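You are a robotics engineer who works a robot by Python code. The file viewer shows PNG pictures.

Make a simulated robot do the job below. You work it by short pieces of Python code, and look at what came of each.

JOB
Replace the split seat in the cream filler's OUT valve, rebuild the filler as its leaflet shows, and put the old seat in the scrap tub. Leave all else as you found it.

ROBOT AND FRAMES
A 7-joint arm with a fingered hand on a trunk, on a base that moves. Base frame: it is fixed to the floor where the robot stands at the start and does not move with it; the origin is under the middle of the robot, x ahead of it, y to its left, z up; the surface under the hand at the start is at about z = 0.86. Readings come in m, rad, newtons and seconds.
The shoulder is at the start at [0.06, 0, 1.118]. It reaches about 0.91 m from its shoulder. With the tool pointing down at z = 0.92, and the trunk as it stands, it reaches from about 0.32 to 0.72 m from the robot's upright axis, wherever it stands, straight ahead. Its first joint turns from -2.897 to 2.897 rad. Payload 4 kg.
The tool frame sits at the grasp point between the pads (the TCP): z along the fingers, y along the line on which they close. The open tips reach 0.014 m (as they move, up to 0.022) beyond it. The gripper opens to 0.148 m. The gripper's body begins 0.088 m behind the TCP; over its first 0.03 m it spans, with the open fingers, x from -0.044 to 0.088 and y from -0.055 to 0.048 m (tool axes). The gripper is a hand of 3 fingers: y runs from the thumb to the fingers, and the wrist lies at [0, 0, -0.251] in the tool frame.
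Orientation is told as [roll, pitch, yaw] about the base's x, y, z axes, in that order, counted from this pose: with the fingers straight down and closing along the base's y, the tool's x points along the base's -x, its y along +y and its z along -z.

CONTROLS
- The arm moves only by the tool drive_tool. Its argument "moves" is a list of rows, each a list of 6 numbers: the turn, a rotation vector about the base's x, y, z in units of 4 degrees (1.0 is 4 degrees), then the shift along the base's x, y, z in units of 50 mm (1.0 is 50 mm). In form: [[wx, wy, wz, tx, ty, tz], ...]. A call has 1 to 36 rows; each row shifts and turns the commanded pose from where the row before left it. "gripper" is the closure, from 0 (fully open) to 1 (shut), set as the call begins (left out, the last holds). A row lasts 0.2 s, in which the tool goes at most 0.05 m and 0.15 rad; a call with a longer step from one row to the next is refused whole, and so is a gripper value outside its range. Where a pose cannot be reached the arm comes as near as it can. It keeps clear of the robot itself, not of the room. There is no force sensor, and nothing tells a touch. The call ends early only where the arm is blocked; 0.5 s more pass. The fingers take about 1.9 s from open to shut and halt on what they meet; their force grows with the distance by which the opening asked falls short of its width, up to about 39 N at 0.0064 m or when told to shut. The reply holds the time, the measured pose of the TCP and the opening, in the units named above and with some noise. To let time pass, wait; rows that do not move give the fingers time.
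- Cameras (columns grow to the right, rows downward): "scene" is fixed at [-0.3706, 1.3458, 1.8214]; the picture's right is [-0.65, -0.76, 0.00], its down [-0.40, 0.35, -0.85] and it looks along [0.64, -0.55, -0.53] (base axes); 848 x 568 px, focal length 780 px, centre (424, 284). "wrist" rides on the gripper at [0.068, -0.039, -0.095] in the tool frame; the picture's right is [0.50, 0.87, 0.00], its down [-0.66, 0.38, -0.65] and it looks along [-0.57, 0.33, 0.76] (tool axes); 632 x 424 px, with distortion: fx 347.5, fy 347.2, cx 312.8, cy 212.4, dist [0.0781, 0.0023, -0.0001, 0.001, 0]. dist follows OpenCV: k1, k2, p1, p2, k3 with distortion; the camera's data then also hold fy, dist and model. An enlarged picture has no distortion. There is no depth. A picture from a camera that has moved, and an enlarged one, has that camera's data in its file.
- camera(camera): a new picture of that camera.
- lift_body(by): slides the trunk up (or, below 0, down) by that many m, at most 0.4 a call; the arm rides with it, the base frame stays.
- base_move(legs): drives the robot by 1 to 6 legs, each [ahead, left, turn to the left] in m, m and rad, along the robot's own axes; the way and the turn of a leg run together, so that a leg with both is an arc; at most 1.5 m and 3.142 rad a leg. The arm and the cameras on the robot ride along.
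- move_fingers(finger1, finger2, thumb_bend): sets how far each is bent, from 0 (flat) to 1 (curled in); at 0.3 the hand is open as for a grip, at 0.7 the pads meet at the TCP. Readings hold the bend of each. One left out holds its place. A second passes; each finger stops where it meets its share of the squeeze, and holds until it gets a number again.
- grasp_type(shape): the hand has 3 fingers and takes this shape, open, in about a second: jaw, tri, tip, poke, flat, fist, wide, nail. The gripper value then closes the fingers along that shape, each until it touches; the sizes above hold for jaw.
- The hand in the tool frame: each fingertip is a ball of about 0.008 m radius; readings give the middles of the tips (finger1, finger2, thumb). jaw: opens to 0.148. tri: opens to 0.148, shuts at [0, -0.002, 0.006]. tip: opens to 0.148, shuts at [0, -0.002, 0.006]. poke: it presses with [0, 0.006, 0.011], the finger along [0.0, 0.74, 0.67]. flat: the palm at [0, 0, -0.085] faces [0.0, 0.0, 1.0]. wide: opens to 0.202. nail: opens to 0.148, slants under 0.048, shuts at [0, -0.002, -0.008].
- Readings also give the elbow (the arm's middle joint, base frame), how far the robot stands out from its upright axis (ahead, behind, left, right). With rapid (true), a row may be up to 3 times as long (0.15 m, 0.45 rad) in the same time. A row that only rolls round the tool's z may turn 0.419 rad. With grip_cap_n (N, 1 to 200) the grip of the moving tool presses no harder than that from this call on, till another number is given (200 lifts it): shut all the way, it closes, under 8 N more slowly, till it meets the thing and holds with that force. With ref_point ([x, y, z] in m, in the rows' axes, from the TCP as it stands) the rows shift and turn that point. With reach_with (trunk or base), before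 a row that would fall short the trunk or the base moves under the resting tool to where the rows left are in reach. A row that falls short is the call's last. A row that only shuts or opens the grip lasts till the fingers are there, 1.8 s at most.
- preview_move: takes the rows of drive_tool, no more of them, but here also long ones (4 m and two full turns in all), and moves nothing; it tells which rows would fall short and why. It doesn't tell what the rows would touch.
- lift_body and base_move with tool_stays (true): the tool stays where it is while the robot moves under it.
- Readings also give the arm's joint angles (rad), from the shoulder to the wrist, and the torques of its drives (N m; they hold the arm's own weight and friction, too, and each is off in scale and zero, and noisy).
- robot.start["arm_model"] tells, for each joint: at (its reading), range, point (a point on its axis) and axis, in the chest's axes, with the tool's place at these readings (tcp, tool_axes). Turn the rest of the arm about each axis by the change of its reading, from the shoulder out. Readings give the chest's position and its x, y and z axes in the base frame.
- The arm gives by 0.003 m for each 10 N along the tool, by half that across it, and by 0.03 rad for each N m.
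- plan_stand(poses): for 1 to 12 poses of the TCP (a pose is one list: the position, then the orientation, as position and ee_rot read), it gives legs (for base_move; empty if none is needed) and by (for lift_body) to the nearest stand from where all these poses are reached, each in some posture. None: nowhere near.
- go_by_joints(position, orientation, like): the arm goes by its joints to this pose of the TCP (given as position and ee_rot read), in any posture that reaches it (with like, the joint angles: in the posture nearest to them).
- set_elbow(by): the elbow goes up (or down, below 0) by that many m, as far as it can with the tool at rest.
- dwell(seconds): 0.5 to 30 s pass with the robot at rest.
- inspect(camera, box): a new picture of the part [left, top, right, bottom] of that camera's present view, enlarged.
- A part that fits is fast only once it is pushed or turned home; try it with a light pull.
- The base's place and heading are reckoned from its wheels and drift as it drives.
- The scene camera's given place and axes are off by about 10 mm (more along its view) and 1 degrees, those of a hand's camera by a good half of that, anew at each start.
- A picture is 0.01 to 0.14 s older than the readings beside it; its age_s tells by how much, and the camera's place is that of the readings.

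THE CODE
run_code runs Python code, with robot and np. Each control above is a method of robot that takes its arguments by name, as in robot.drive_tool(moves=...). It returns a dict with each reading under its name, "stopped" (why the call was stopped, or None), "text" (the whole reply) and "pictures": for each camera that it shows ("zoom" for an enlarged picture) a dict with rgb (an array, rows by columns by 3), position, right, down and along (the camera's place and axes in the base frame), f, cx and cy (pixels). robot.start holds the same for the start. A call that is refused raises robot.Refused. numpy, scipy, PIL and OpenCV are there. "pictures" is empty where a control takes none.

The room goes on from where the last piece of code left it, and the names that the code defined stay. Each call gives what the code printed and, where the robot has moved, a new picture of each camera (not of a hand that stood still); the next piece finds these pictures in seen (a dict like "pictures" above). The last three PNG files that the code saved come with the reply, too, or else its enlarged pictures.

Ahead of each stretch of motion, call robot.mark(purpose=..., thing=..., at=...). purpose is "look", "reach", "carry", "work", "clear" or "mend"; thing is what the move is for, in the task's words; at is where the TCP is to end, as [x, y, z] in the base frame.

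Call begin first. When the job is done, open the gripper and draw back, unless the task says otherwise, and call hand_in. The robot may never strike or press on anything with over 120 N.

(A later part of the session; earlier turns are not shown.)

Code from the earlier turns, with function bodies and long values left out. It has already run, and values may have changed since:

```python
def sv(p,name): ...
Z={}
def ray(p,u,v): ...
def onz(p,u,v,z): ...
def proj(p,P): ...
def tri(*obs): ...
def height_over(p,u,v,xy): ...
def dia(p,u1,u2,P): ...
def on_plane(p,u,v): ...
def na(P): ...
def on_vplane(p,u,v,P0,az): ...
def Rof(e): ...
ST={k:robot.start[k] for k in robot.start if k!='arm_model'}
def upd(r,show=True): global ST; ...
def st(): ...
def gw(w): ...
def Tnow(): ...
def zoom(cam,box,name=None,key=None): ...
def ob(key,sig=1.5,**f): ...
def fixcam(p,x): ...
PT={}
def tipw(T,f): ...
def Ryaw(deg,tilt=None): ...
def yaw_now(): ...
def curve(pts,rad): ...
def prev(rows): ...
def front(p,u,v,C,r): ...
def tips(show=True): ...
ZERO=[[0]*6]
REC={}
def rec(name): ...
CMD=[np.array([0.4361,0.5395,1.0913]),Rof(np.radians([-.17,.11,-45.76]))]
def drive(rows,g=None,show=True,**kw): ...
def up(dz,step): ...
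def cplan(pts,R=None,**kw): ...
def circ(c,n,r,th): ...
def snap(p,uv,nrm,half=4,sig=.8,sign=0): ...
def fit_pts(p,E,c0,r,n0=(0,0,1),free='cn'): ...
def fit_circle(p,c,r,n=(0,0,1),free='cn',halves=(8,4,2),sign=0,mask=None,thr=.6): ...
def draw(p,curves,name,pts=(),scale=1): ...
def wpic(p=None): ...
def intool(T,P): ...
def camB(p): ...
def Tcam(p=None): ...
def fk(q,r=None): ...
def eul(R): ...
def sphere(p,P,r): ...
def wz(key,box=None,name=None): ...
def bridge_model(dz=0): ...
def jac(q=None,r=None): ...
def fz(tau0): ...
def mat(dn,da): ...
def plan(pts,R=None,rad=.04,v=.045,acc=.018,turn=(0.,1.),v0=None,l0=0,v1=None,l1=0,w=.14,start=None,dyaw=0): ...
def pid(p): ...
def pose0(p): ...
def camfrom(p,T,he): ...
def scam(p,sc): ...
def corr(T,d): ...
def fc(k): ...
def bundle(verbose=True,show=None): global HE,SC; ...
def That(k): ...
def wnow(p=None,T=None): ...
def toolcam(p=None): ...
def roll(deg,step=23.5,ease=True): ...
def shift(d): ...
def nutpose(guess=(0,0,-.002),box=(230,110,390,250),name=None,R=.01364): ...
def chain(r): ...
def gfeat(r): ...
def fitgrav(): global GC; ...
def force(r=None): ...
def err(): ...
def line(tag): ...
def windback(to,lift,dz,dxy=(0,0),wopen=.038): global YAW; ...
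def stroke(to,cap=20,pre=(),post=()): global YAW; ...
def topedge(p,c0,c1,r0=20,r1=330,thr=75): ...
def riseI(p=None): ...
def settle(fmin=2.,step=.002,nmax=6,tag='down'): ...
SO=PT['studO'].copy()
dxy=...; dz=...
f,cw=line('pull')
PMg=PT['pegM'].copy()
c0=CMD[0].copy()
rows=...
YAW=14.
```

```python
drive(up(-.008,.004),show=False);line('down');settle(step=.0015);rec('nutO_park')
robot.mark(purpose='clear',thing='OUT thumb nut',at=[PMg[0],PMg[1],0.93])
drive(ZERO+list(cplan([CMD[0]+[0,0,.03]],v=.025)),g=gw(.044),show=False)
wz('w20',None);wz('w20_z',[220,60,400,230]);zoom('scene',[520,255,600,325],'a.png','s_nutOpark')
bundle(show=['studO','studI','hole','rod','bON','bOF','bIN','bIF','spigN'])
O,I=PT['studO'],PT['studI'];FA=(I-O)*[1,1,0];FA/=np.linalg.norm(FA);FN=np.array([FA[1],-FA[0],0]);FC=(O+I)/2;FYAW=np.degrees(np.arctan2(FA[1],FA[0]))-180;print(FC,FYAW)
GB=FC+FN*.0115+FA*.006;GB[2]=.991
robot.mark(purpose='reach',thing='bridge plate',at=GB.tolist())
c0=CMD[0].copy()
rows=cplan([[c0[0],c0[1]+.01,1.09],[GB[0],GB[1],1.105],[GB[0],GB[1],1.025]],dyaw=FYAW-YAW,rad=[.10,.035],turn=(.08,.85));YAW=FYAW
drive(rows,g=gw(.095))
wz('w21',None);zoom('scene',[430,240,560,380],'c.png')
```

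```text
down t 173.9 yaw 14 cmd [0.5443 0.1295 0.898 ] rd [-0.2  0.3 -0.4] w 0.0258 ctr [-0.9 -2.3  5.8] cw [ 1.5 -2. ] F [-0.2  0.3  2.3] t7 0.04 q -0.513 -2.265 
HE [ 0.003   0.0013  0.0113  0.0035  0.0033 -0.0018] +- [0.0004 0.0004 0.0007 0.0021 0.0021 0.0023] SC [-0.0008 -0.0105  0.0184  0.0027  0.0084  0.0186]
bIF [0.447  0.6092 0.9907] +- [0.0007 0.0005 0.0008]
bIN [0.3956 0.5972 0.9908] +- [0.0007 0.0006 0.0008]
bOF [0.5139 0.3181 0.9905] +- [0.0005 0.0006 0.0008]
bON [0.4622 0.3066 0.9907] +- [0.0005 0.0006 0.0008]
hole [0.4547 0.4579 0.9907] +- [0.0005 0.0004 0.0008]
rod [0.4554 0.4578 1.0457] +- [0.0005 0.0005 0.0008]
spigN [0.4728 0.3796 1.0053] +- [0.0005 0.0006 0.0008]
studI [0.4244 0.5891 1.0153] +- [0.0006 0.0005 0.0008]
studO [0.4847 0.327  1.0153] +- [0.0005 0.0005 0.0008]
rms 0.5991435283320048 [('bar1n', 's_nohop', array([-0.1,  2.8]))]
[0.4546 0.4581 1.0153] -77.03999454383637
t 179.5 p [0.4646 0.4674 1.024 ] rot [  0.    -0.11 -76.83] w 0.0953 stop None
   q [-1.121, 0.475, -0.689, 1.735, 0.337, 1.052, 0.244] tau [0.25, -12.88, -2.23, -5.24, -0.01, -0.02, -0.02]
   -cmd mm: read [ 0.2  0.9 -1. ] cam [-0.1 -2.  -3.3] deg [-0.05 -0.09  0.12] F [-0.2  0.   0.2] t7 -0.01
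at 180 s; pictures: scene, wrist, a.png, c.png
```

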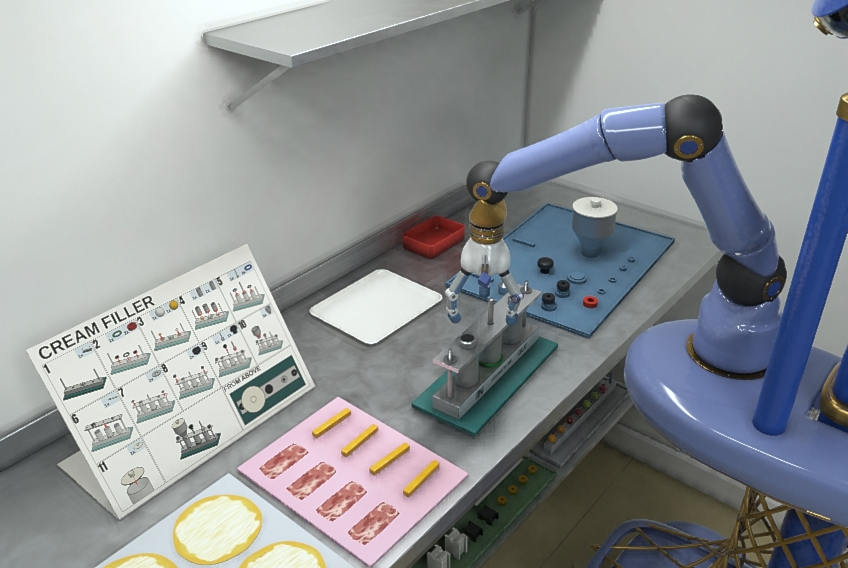

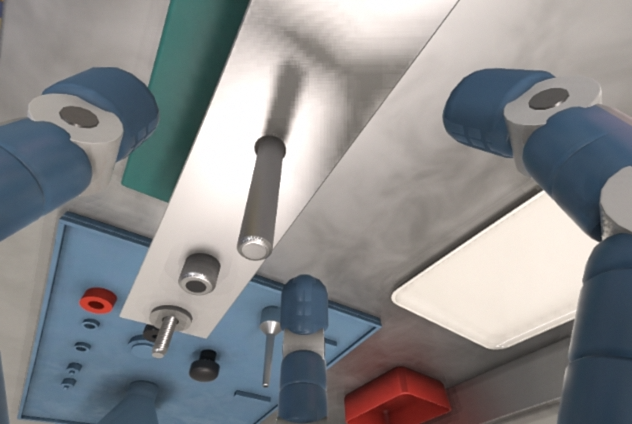

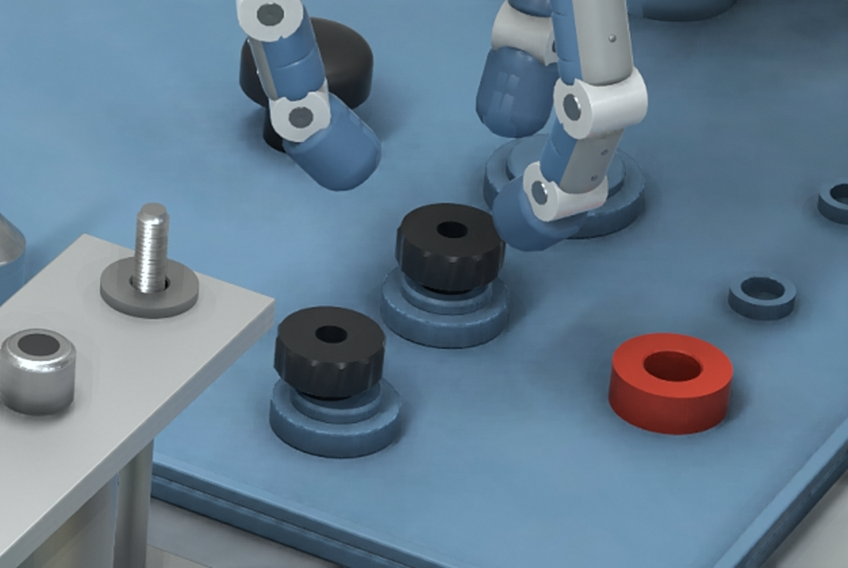

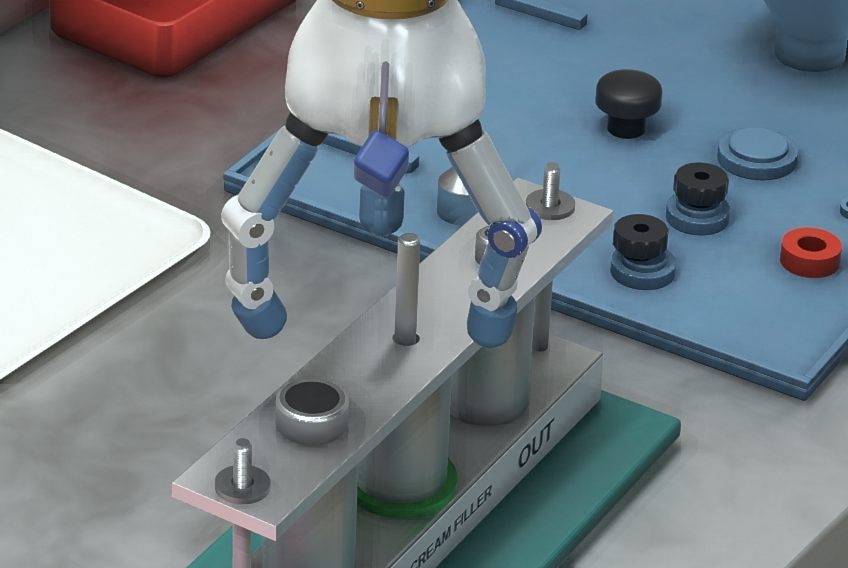

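```python
wz('w21_z',[100,220,300,370],'a.png');wz('w21_h',[215,110,335,275],'b.png')
```

```text
at 180 s; pictures: a.png, b.png
```

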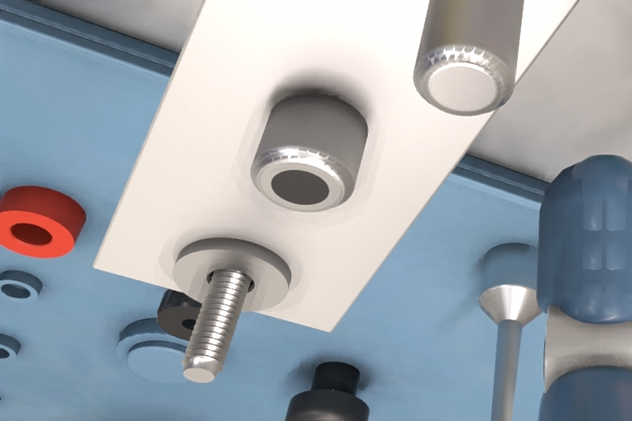

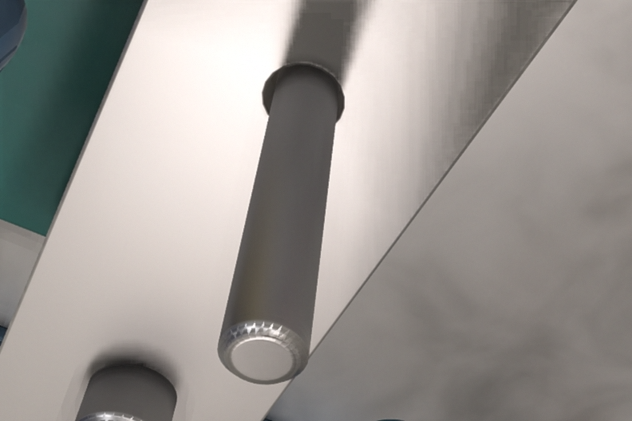

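```python
ob('w21_z',bON=(94,267),bOF=(332,332),spigN=(300,187),studO=(199,375),rod=(462,87),seat=(30,234));ob('w21_h',hole=(303.5,96),rod=(262,358))
ob('w21',ring1=(90,325.5),ring2=(81.5,348),sig=.8)
bundle(show=['studO','studI','hole','rod','seat','ring1'])
T=That('w21_z');print(T[0],eul(T[1]),'hole in tool',intool(T,PT['hole']))
GB=PT['hole']+FN*.0115+FA*.006;GB[2]=PT['hole'][2]+.0003;d=GB-T[0];print(d)
```

```text
HE [ 0.003   0.0013  0.0112  0.0032  0.0036 -0.0019] +- [0.0004 0.0004 0.0006 0.0019 0.0021 0.0022] SC [-0.0003 -0.0111  0.0178  0.0023  0.0081  0.0191]
hole [0.4547 0.458  0.9907] +- [0.0004 0.0004 0.0008]
ring1 [0.4885 0.0603 0.8752] +- [0.0011 0.001  0.0012]
rod [0.4553 0.4579 1.0456] +- [0.0005 0.0004 0.0007]
seat [0.4746 0.1189 0.8826] +- [0.0009 0.0009 0.0012]
studI [0.4244 0.5892 1.0152] +- [0.0006 0.0005 0.0007]
studO [0.4848 0.327  1.0152] +- [0.0005 0.0005 0.0007]
rms 0.6085884827783747 [('bar1n', 's_nohop', array([-0.1,  2.7]))]
[0.4645 0.4665 1.0238] [  0.0741  -0.1062 -76.9229] hole in tool [-0.006  -0.0115  0.0331]
[ 0.0001 -0.0001 -0.0328]
at 180 s; pictures: none, as the robot has not moved
```

```python
drive(cplan([CMD[0]+d],v=.016))
wz('w22',None);zoom('scene',[440,270,550,380],'a.png')
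drive(ZERO,g=1,grip_cap_n=25);tips();rec('bridge_on');wz('w23',None);zoom('scene',[440,270,550,380],'b.png');wz('w23_z',[100,220,300,400],'c.png')
```

```text
t 180.6 p [0.4648 0.4666 0.9904] rot [  0.06  -0.17 -76.89] w 0.0953 stop None
   q [-1.098, 0.518, -0.656, 1.778, 0.37, 0.97, 0.22] tau [-0.29, -13.55, -2.5, -4.83, -0.03, -0.03, -0.04]
   -cmd mm: read [ 0.3  0.2 -1.8] cam [-0.4 -1.9 -1.1] deg [-0.12 -0.21  0.15] F [-0.1 -0.  -0.1] t7 -0.03
t 182.1 p [0.4648 0.4667 0.9905] rot [  0.17  -0.06 -76.89] w 0.0735 stop None
   q [-1.098, 0.517, -0.656, 1.78, 0.37, 0.969, 0.22] tau [-0.18, -12.98, -2.39, -4.55, -0.09, 0.42, 0.03]
   -cmd mm: read [ 0.3  0.3 -1.7] cam [-0.5 -1.9 -1. ] deg [-0.06 -0.25  0.13] F [ 1.2  1.  -0.3] t7 0.04
   tips [[0.0364, 0.0222, 0.0065], [-0.0387, 0.0224, 0.0052], [-0.0001, -0.0462, 0.0065]] centre(tool) [-0.0012 -0.0017] d 0.0731 world [0.4635 0.4651 0.9844]
at 182 s; pictures: scene, wrist, a.png, b.png, c.png
```

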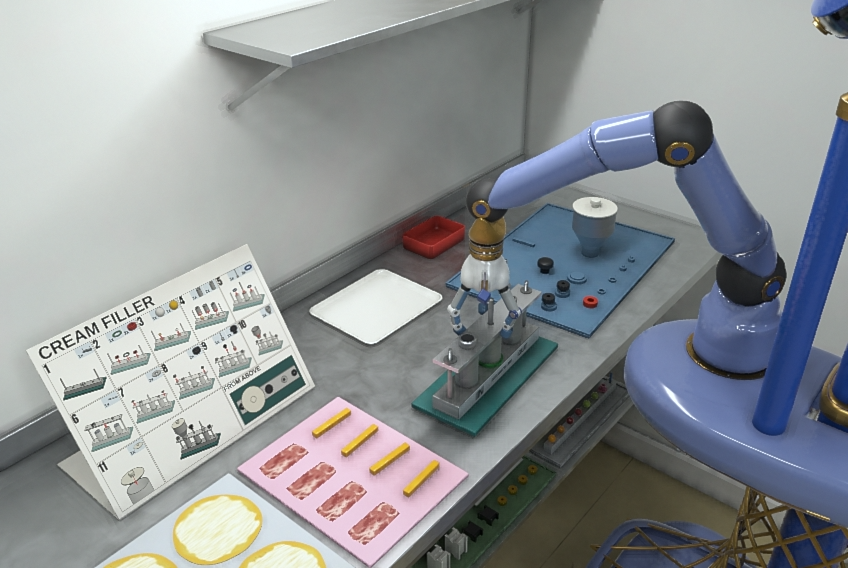

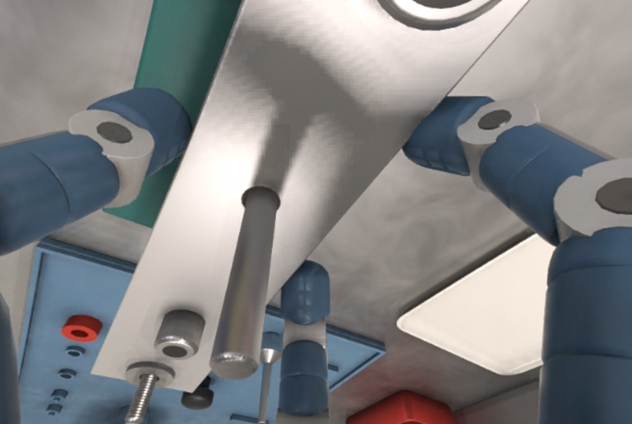

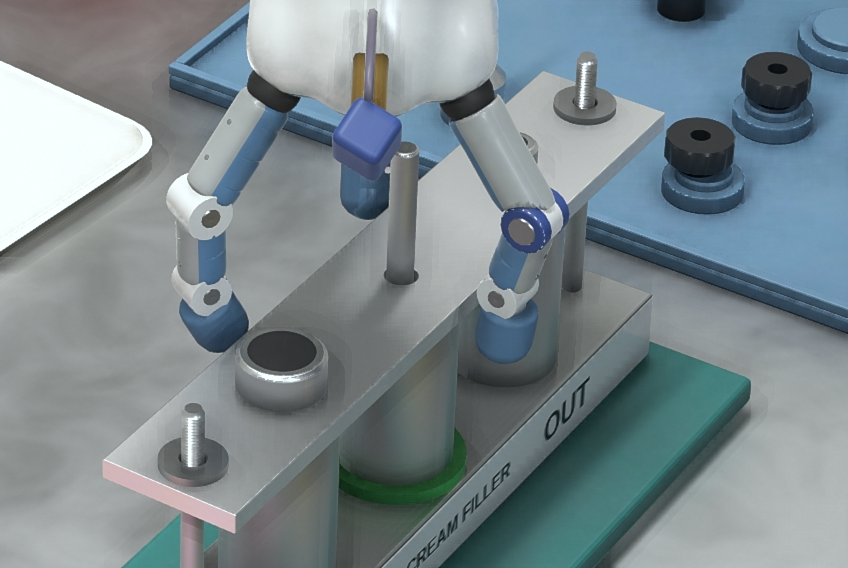

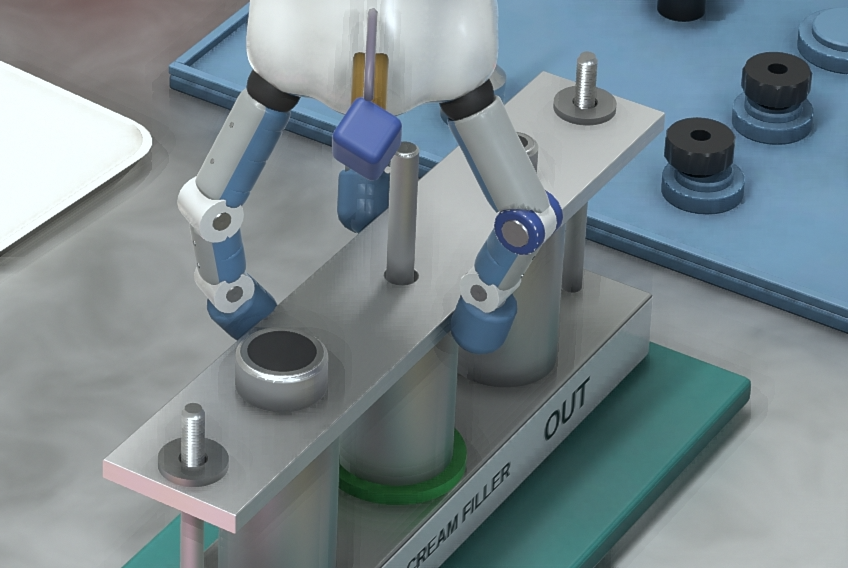

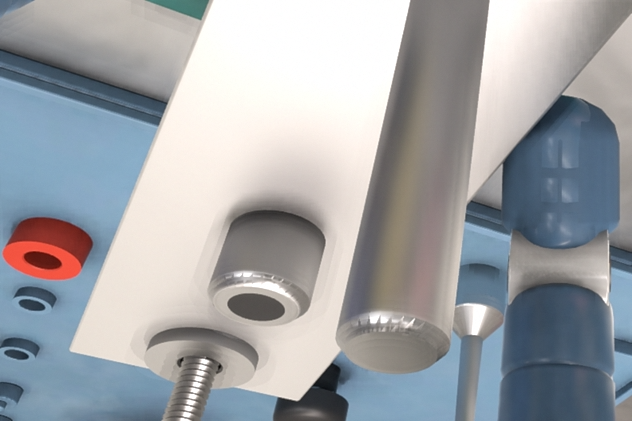

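```python
robot.mark(purpose='work',thing='bridge plate',at=[GB[0],GB[1],1.065])
drive(up(.008,.002));tips()
zoom('scene',[425,270,560,400],'a.png');wz('w24_z',[100,220,300,400],'c.png')
```

```text
t 183.4 p [0.4626 0.4686 0.9998] rot [  0.    -0.23 -76.83] w 0.0376 stop None
   q [-1.103, 0.503, -0.661, 1.768, 0.358, 0.995, 0.23] tau [0.78, -12.82, -3.31, -4.97, -0.5, -0.66, 0.01]
   -cmd mm: read [-1.9  2.2 -0.4] cam [-1.3 -0.2  0.3] deg [-0.09 -0.1   0.12] F [-3.2  0.7  1.8] t7 0.02
   tips [[0.0024, -0.0011, -0.0071], [-0.0079, 0.0039, -0.004], [0.0001, -0.0135, -0.003]] centre(tool) [-0.0063 -0.0059] d 0.0039 world [0.4583 0.4611 1.0045]
at 183 s; pictures: scene, wrist, a.png, c.png
```

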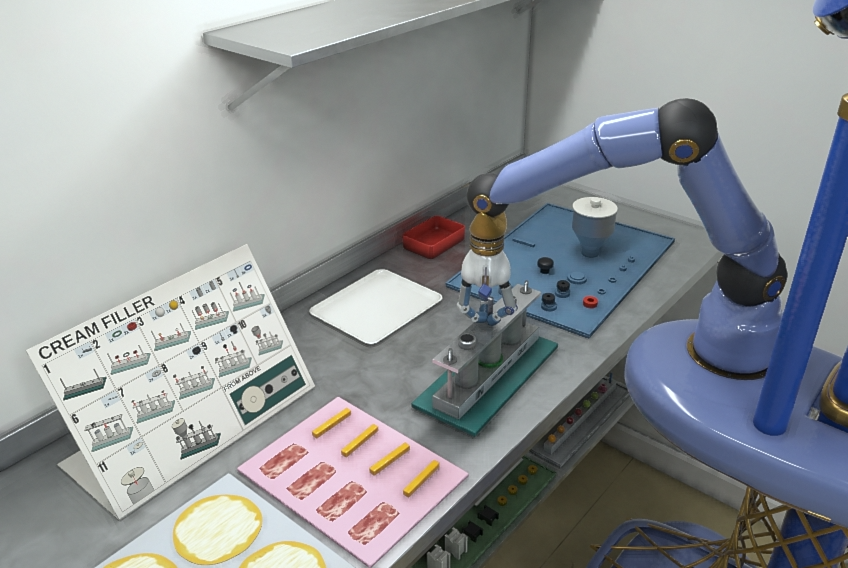

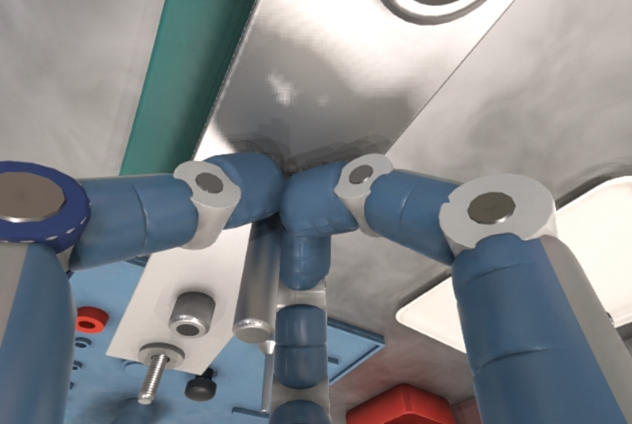

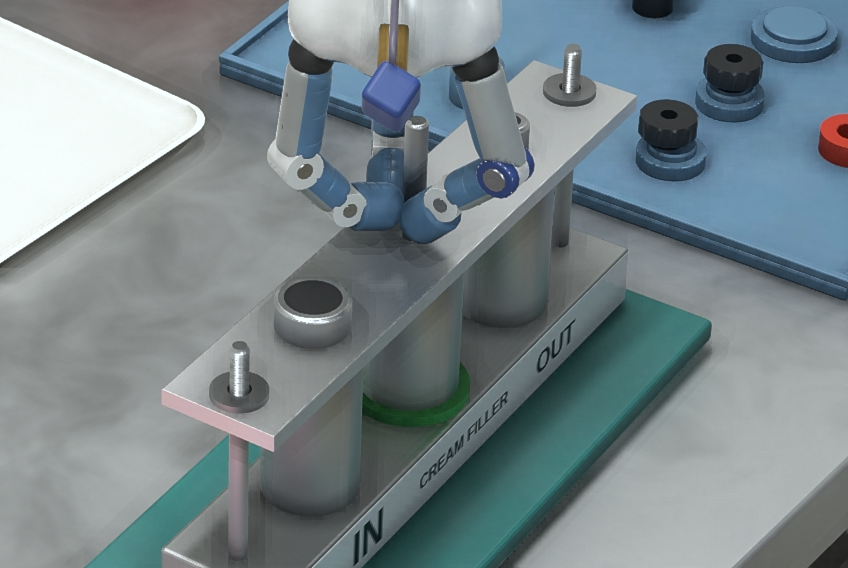

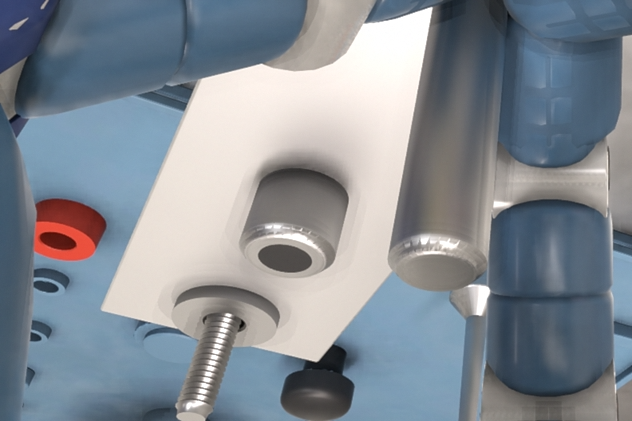

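```python
robot.mark(purpose='mend',thing='bridge plate',at=[GB[0],GB[1],0.985])
drive(up(.008,.008),show=False)
drive(ZERO,g=gw(.095),show=False);line('open')
c0=REC['bridge_on']['cmd'][0].copy()
drive(cplan([c0+FA*.002+[0,0,-.006]],v=.012),show=False);line('low')
wz('w25',None,'a.png');zoom('scene',[440,270,550,380],'b.png')
drive(ZERO,g=1,grip_cap_n=200);tips();zoom('scene',[440,270,550,380],'c.png')
```

```text
open t 185.4 yaw -77 cmd [0.4645 0.4664 1.0082] rd [-0.5  1.5  0. ] w 0.0934 ctr [-0.6 -0.7  6. ] cw [-0.5 -0.8] F [ 0.  -0.   0.1] t7 0.03 q -0.667 0.241 
low t 186.2 yaw -77 cmd [0.4641 0.4683 0.9862] rd [-0.8  1.  -2. ] w 0.0935 ctr [-0.6 -0.7  6. ] cw [-0.5 -0.7] F [ 0.  -0.2  0. ] t7 -0.04 q -0.642 0.225 
t 187.7 p [0.4642 0.4689 0.9848] rot [  0.06  -0.23 -76.78] w 0.0701 stop None
   q [-1.093, 0.527, -0.642, 1.782, 0.374, 0.956, 0.225] tau [-0.47, -13.42, -1.94, -4.44, 0.08, 0.5, 0.01]
   -cmd mm: read [ 0.1  0.6 -1.4] cam [-0.6 -1.  -1.8] deg [-0.1 -0.1  0.1] F [ 1.9  0.5 -0.4] t7 0.02
   tips [[0.0355, 0.022, 0.0058], [-0.0356, 0.0218, 0.0056], [0.0001, -0.0452, 0.0055]] centre(tool) [ 0.     -0.0022] d 0.0699 world [0.462  0.4684 0.9792]
at 188 s; pictures: scene, wrist, a.png, b.png, c.png
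```

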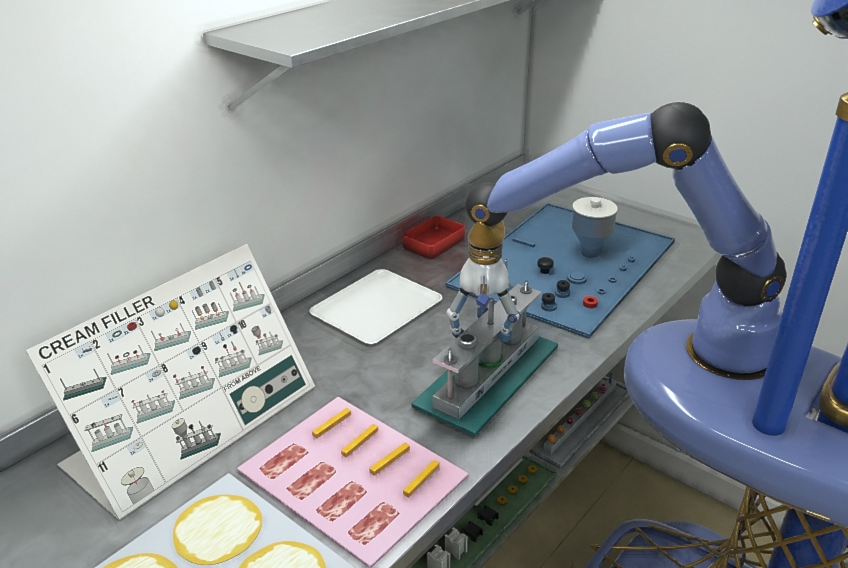

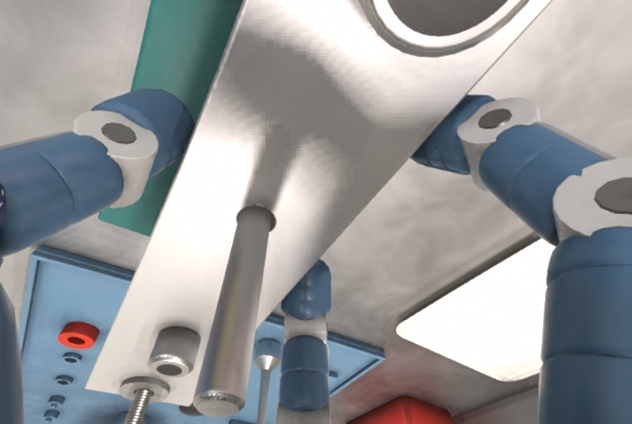

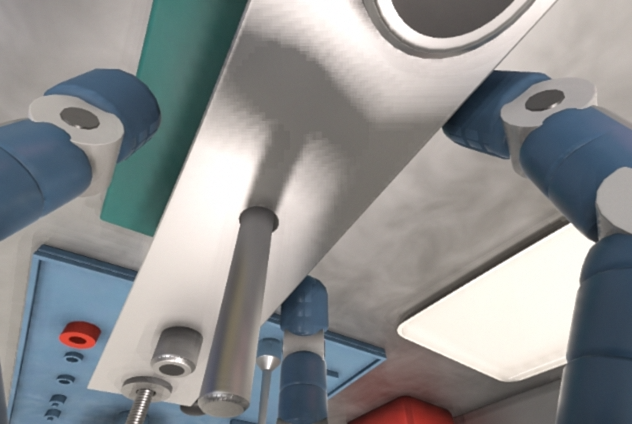

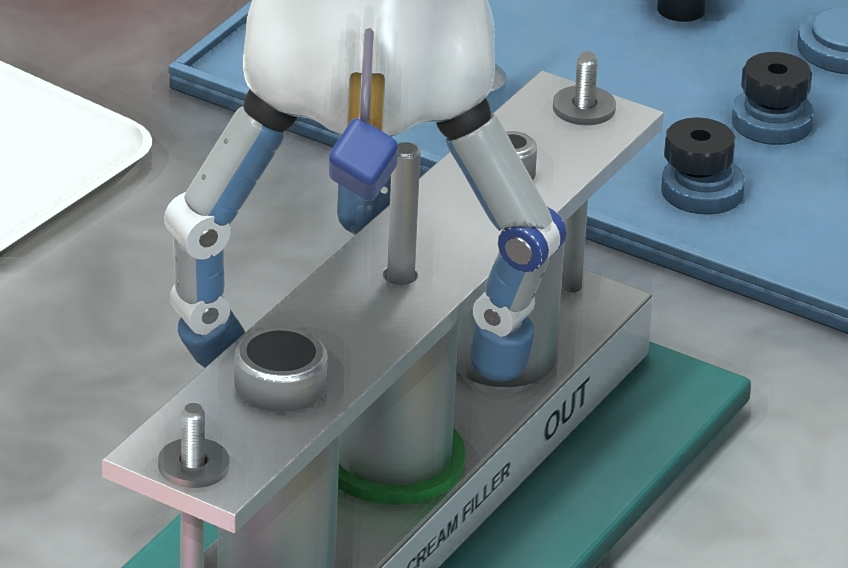

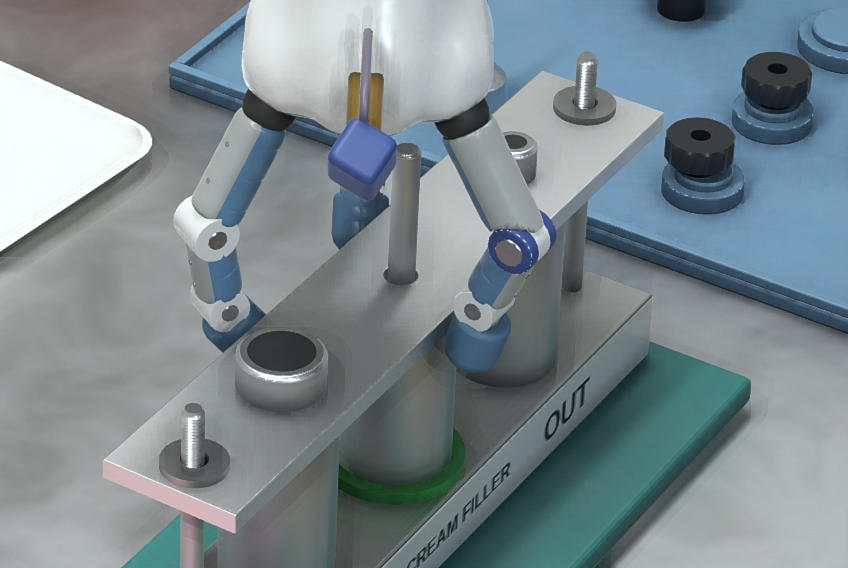

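```python
rec('bridge_on2')
robot.mark(purpose='work',thing='bridge plate',at=[GB[0],GB[1],1.06])
for i in range(3):
    drive(up(.002,.002),show=False);f,cw=line('lift');print('   ',ST['fingertips'])
    if f[2]<-18 or ST['gripper_width']<.06: break
zoom('scene',[425,270,560,400],'a.png');wz('w26_z',[60,220,300,424],'c.png')
```

```text
lift t 188.4 yaw -77 cmd [0.4641 0.4683 0.9882] rd [ 0.2  1.6 -1.2] w 0.0647 ctr [-0.2 -6.1  5.8] cw [-5.9 -1.5] F [ 2.8  0.6 -2.2] t7 0.03 q -0.644 0.227 
    [[0.0307, 0.0193, 0.0064], [-0.0315, 0.0187, 0.0054], [-0.0002, -0.0461, 0.0057]]
lift t 189.1 yaw -77 cmd [0.4641 0.4683 0.9902] rd [ 1.4  1.4 -2.8] w 0.0613 ctr [-0.8 -8.6  6.8] cw [-8.1 -2.8] F [ 4.   2.1 -1.9] t7 -0.01 q -0.644 0.227 
    [[0.0269, 0.0184, 0.007], [-0.0284, 0.0186, 0.0066], [0.0002, -0.0473, 0.0067]]
lift t 189.8 yaw -77 cmd [0.4641 0.4683 0.9922] rd [ 2.5  1.4 -2.1] w 0.0604 ctr [-2.6 -9.6  6.5] cw [-8.8 -4.7] F [ 5.1  3.2 -2.6] t7 0.02 q -0.646 0.23 
    [[0.0242, 0.0181, 0.0082], [-0.0283, 0.0191, 0.0056], [0.0003, -0.0481, 0.0058]]
at 190 s; pictures: scene, wrist, a.png, c.png
```

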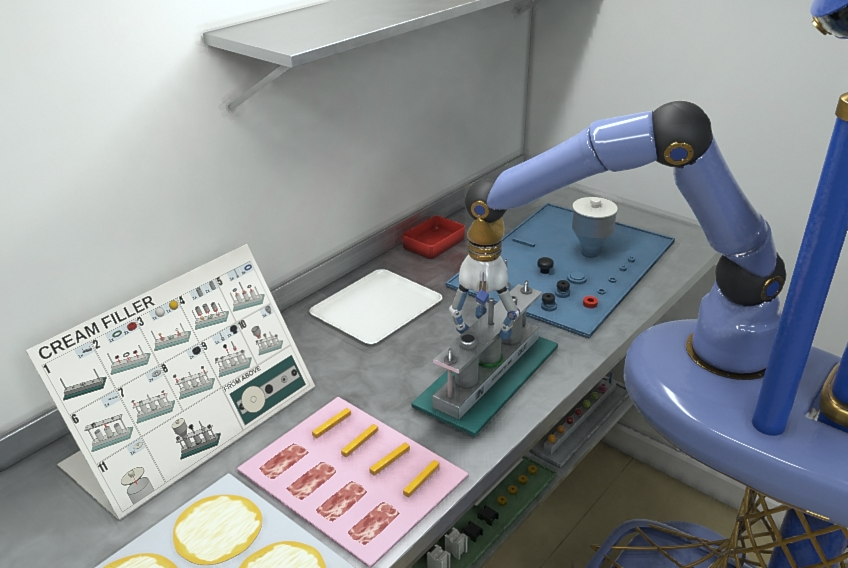

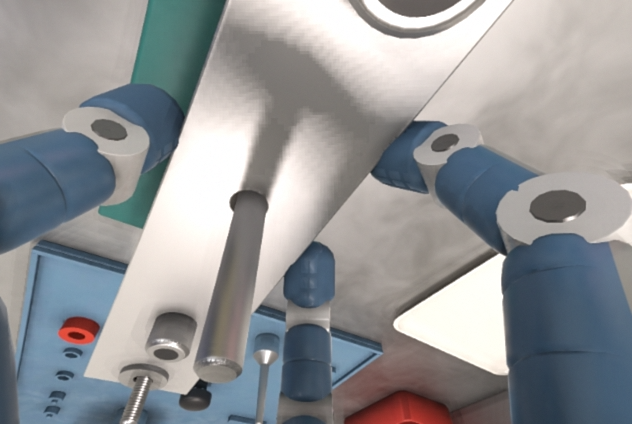

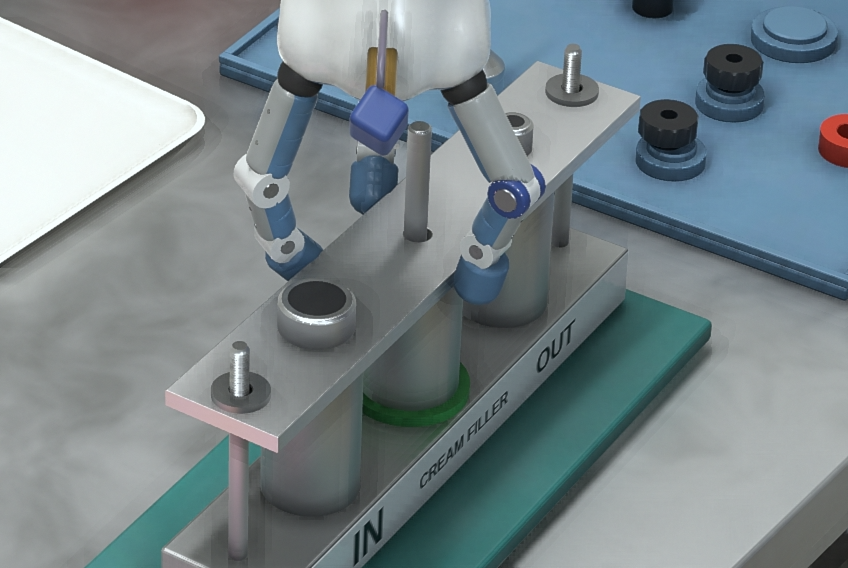

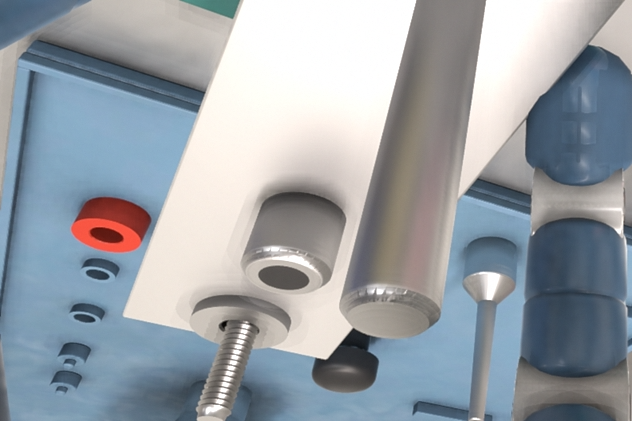

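```python
def fing(f1=None,f2=None,th=None):
    kw={k:v for k,v in (('finger1',f1),('finger2',f2),('thumb_bend',th)) if v is not None}
    upd(robot.move_fingers(**kw),False);line('fing');print('   ',ST['bend'],ST['fingertips'])
robot.mark(purpose='mend',thing='bridge plate',at=[GB[0],GB[1],0.989])
fing(.485,.485,.45)
drive(shift(np.array([0,0,-.003])-FN*.001),show=False);line('low')
fing(.505,.505)
fing(th=.7)
zoom('scene',[440,270,550,380],'a.png')
```

```text
fing t 191.0 yaw -77 cmd [0.4641 0.4683 0.9922] rd [-1.1  1.  -0.1] w 0.075 ctr [ 0.3 -2.9  6.3] cw [-2.8 -0.4] F [-0.1  0.   0.4] t7 0.01 q -0.646 0.23 
    [0.48, 0.48, 0.45] [[0.0432, 0.0253, 0.0071], [-0.0434, 0.0242, 0.0058], [-0.0003, -0.0542, 0.006]]
low t 191.5 yaw -77 cmd [0.4631 0.4681 0.9892] rd [-0.3  1.4 -0.9] w 0.0742 ctr [-0.4 -3.2  5.8] cw [-3.  -1.1] F [-0.1 -0.2  0.7] t7 0.01 q -0.644 0.229 
fing t 192.8 yaw -77 cmd [0.4631 0.4681 0.9892] rd [-0.1  1.4 -0.8] w 0.0714 ctr [-0.3 -5.8  5.3] cw [-5.6 -1.6] F [0.6 0.1 0.4] t7 0.03 q -0.644 0.229 
    [0.5, 0.5, 0.45] [[0.0386, 0.023, 0.0046], [-0.0388, 0.0235, 0.0054], [-0.0003, -0.0542, 0.006]]
fing t 193.9 yaw -77 cmd [0.4631 0.4681 0.9892] rd [-4.1  0.4  1.9] w 0.0564 ctr [-0.3  8.   8.5] cw [7.8 1.5] F [-8.8 -1.7  3.3] t7 0.01 q -0.642 0.229 
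    [0.5, 0.49, 0.66] [[0.0387, 0.0236, 0.0048], [-0.0391, 0.0243, 0.0062], [-0.0003, -0.0341, 0.0145]]
at 194 s; pictures: scene, wrist, a.png
```

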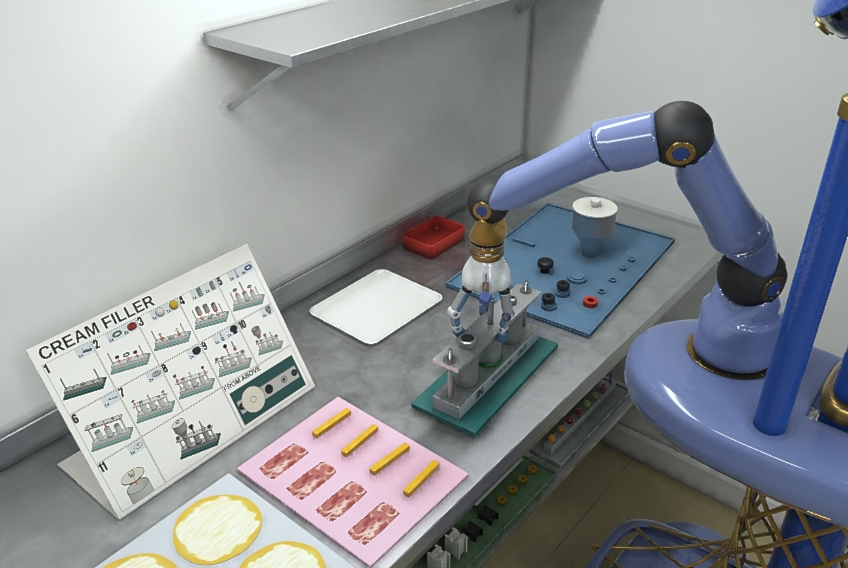

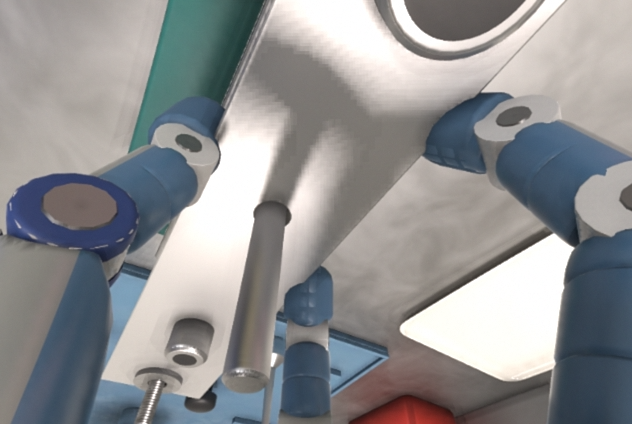

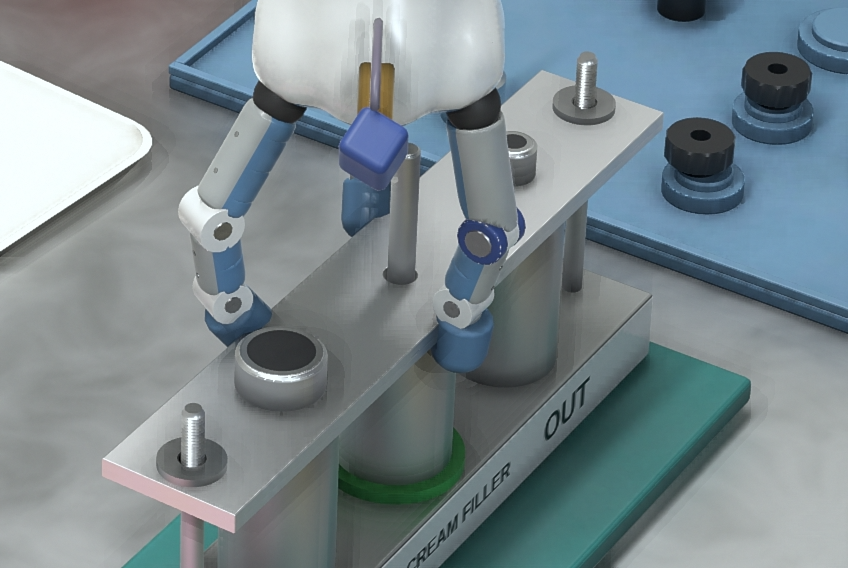

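```python
zoom('scene',[470,300,530,360],'a.png');wz('w27_z',[120,60,330,220],'b.png')
q=toolcam();print('hole in tool',onz(q,272.5,214,.0), 'before',onz(toolcam(Z['w25']),258.5,218.5,-.0062))
```

```text
hole in tool [-0.0096 -0.0057  0.    ] before [-0.0084 -0.0106 -0.0062]
at 194 s; pictures: a.png, b.png
```

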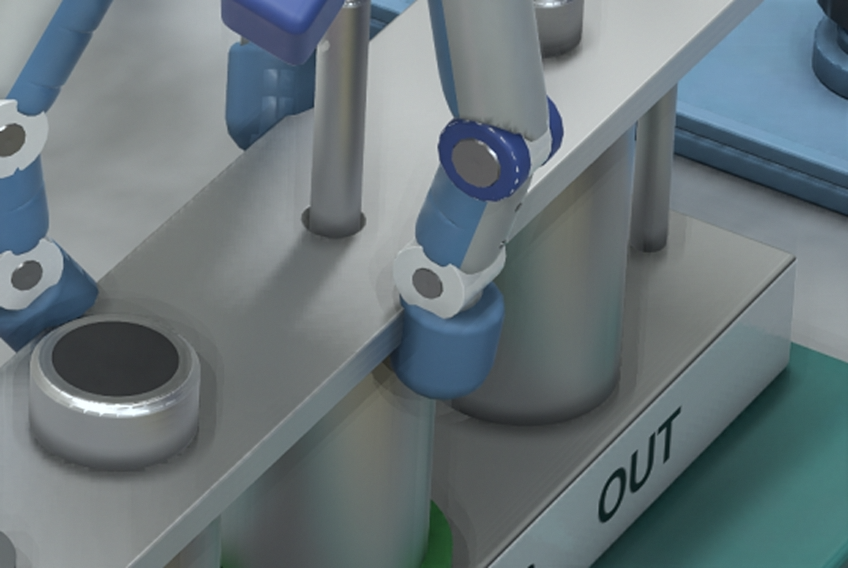

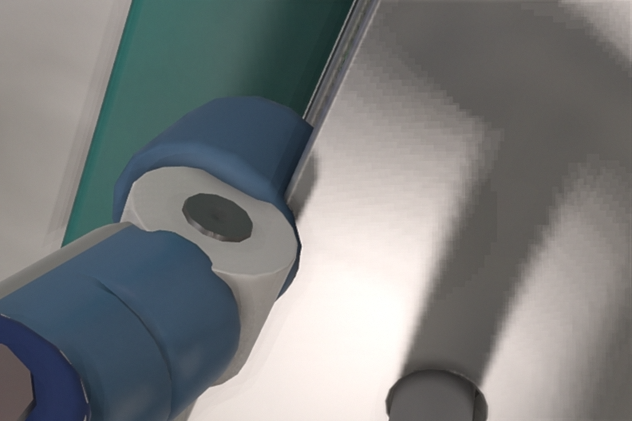

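```python
def hole_tool(z=0.):
    q=toolcam();return q
drive(shift(np.array([0,0,-.001])-FN*.004),show=False);f,cw=line('ease');print('   ',ST['bend'],ST['fingertips'])
if f@FN<-3: drive(shift(-FN*.003),show=False);f,cw=line('ease');print('   ',ST['bend'],ST['fingertips'])
zoom('scene',[440,270,550,380],'a.png')
```

```text
ease t 194.6 yaw -77 cmd [0.4592 0.4672 0.9882] rd [-2.2  1.8  1.8] w 0.0558 ctr [ 0.1 10.9  9.2] cw [10.5  2.6] F [-5.5  0.3  2.1] t7 0.04 q -0.642 0.234 
    [0.49, 0.49, 0.67] [[0.0404, 0.026, 0.0059], [-0.0405, 0.0249, 0.0066], [-0.0004, -0.0321, 0.0152]]
ease t 195.3 yaw -77 cmd [0.4563 0.4665 0.9882] rd [-0.7  1.8 -1.5] w 0.0553 ctr [ 1.7 10.1  8.9] cw [9.4 3.9] F [ 4.1  2.3 -2.5] t7 -0.02 q -0.646 0.241 
    [0.48, 0.5, 0.67] [[0.0417, 0.0236, 0.0061], [-0.038, 0.0243, 0.0054], [-0.0004, -0.0321, 0.0152]]
at 195 s; pictures: scene, wrist, a.png
```

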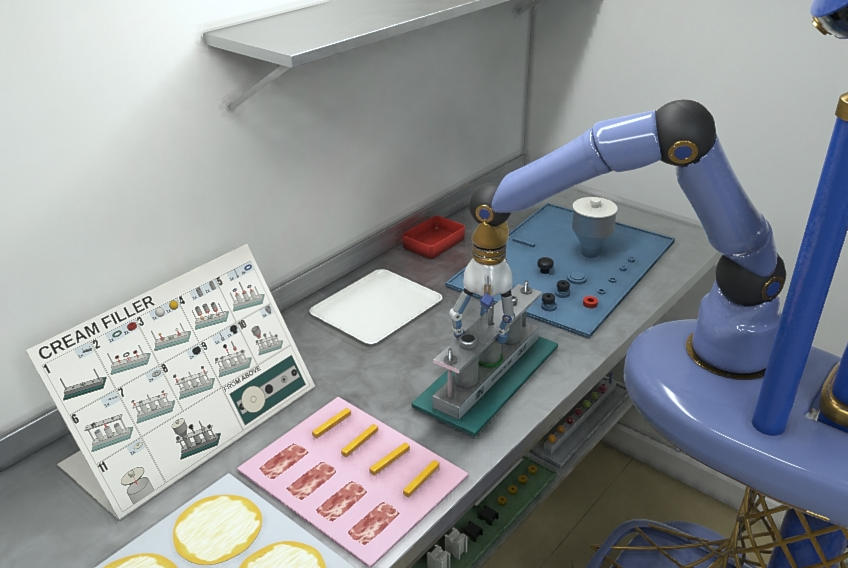

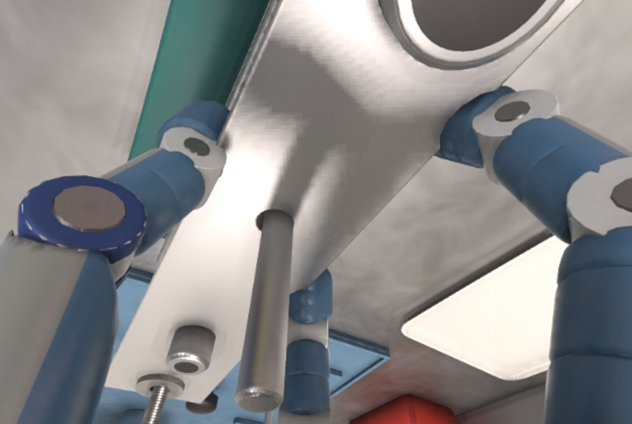

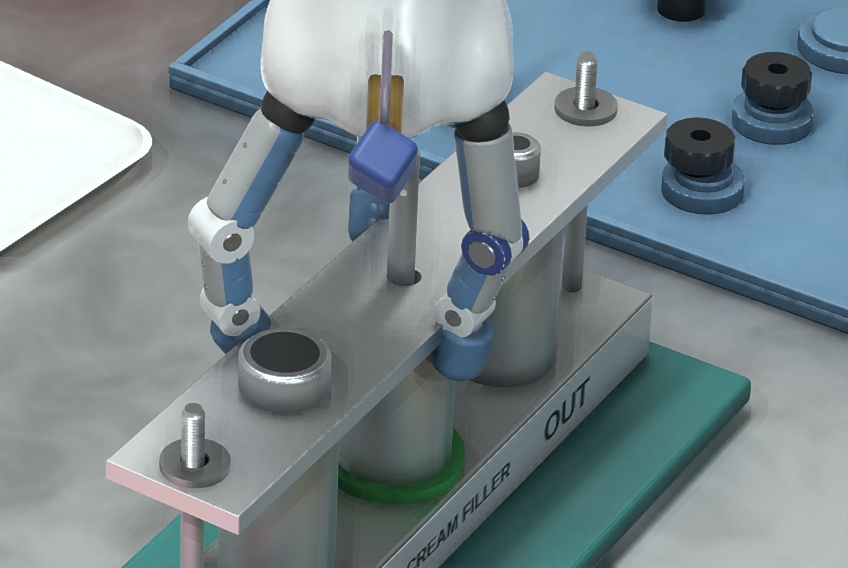

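```python
robot.mark(purpose='work',thing='bridge plate',at=[0.458,0.467,1.06])
drive(shift(np.array([0,0,.002])+FN*.0012+FA*.0006)+up(.002,.002),show=False);f,cw=line('lift');print('   ',ST['bend'],ST['fingertips'])
drive(up(.003,.0015),show=False);f,cw=line('lift');print('   ',ST['bend'],ST['fingertips'])
zoom('scene',[425,270,560,400],'a.png');wz('w28_z',[60,220,300,424],'c.png')
```

```text
lift t 196.0 yaw -77 cmd [0.4573 0.4674 0.9922] rd [ 0.4  1.5 -3.1] w 0.0549 ctr [1.3 8.4 7.6] cw [7.9 3.2] F [ 3.7  2.  -5.1] t7 -0.05 q -0.646 0.241 
    [0.49, 0.51, 0.67] [[0.0404, 0.023, 0.0032], [-0.0376, 0.0233, 0.0041], [0.0003, -0.0333, 0.0156]]
lift t 196.7 yaw -77 cmd [0.4573 0.4674 0.9952] rd [ 0.7  0.5 -2.1] w 0.0551 ctr [2.1 8.9 7.5] cw [8.2 4.1] F [ 4.2  3.5 -6.7] t7 -0.03 q -0.648 0.243 
    [0.49, 0.51, 0.67] [[0.0417, 0.0236, 0.0028], [-0.0376, 0.0233, 0.0041], [0.0003, -0.0333, 0.0156]]
at 197 s; pictures: scene, wrist, a.png, c.png
```

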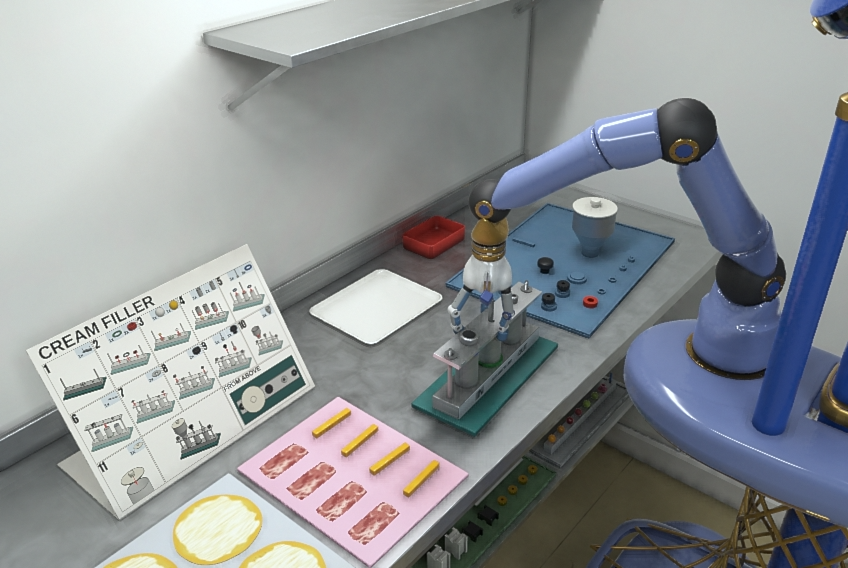

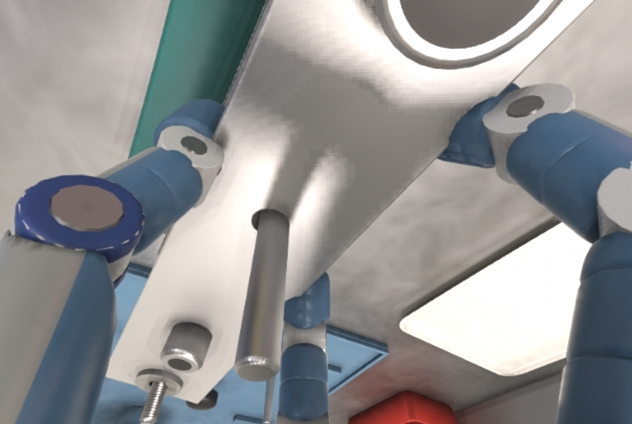

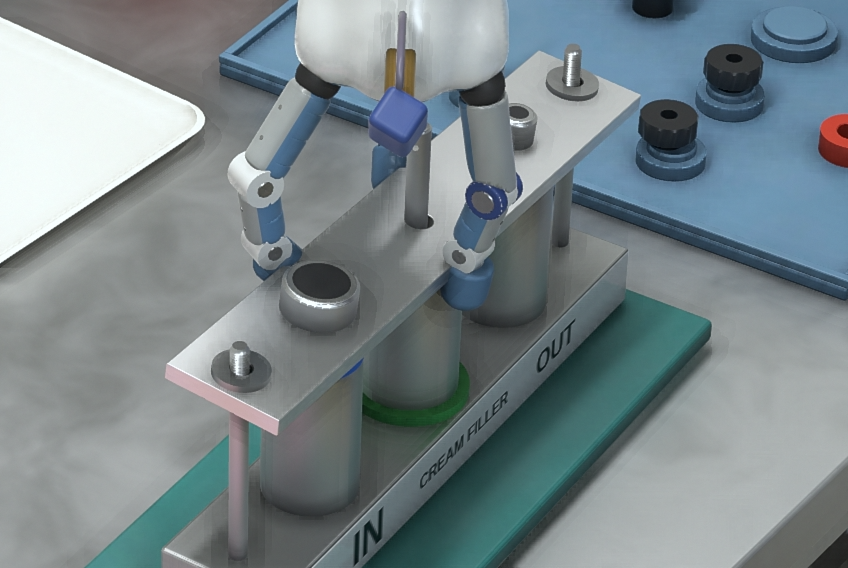

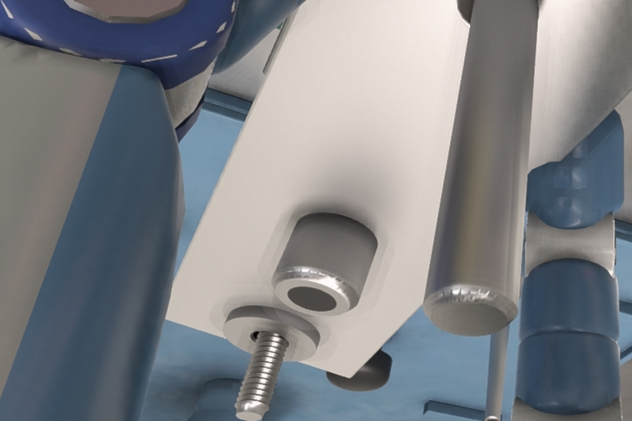

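```python
zoom('scene',[420,325,490,385],'a.png','s_b1');zoom('scene',[495,265,565,325],'b.png','s_b2');wz('w28',None,'c.png')
```

```text
at 197 s; pictures: a.png, b.png, c.png
```

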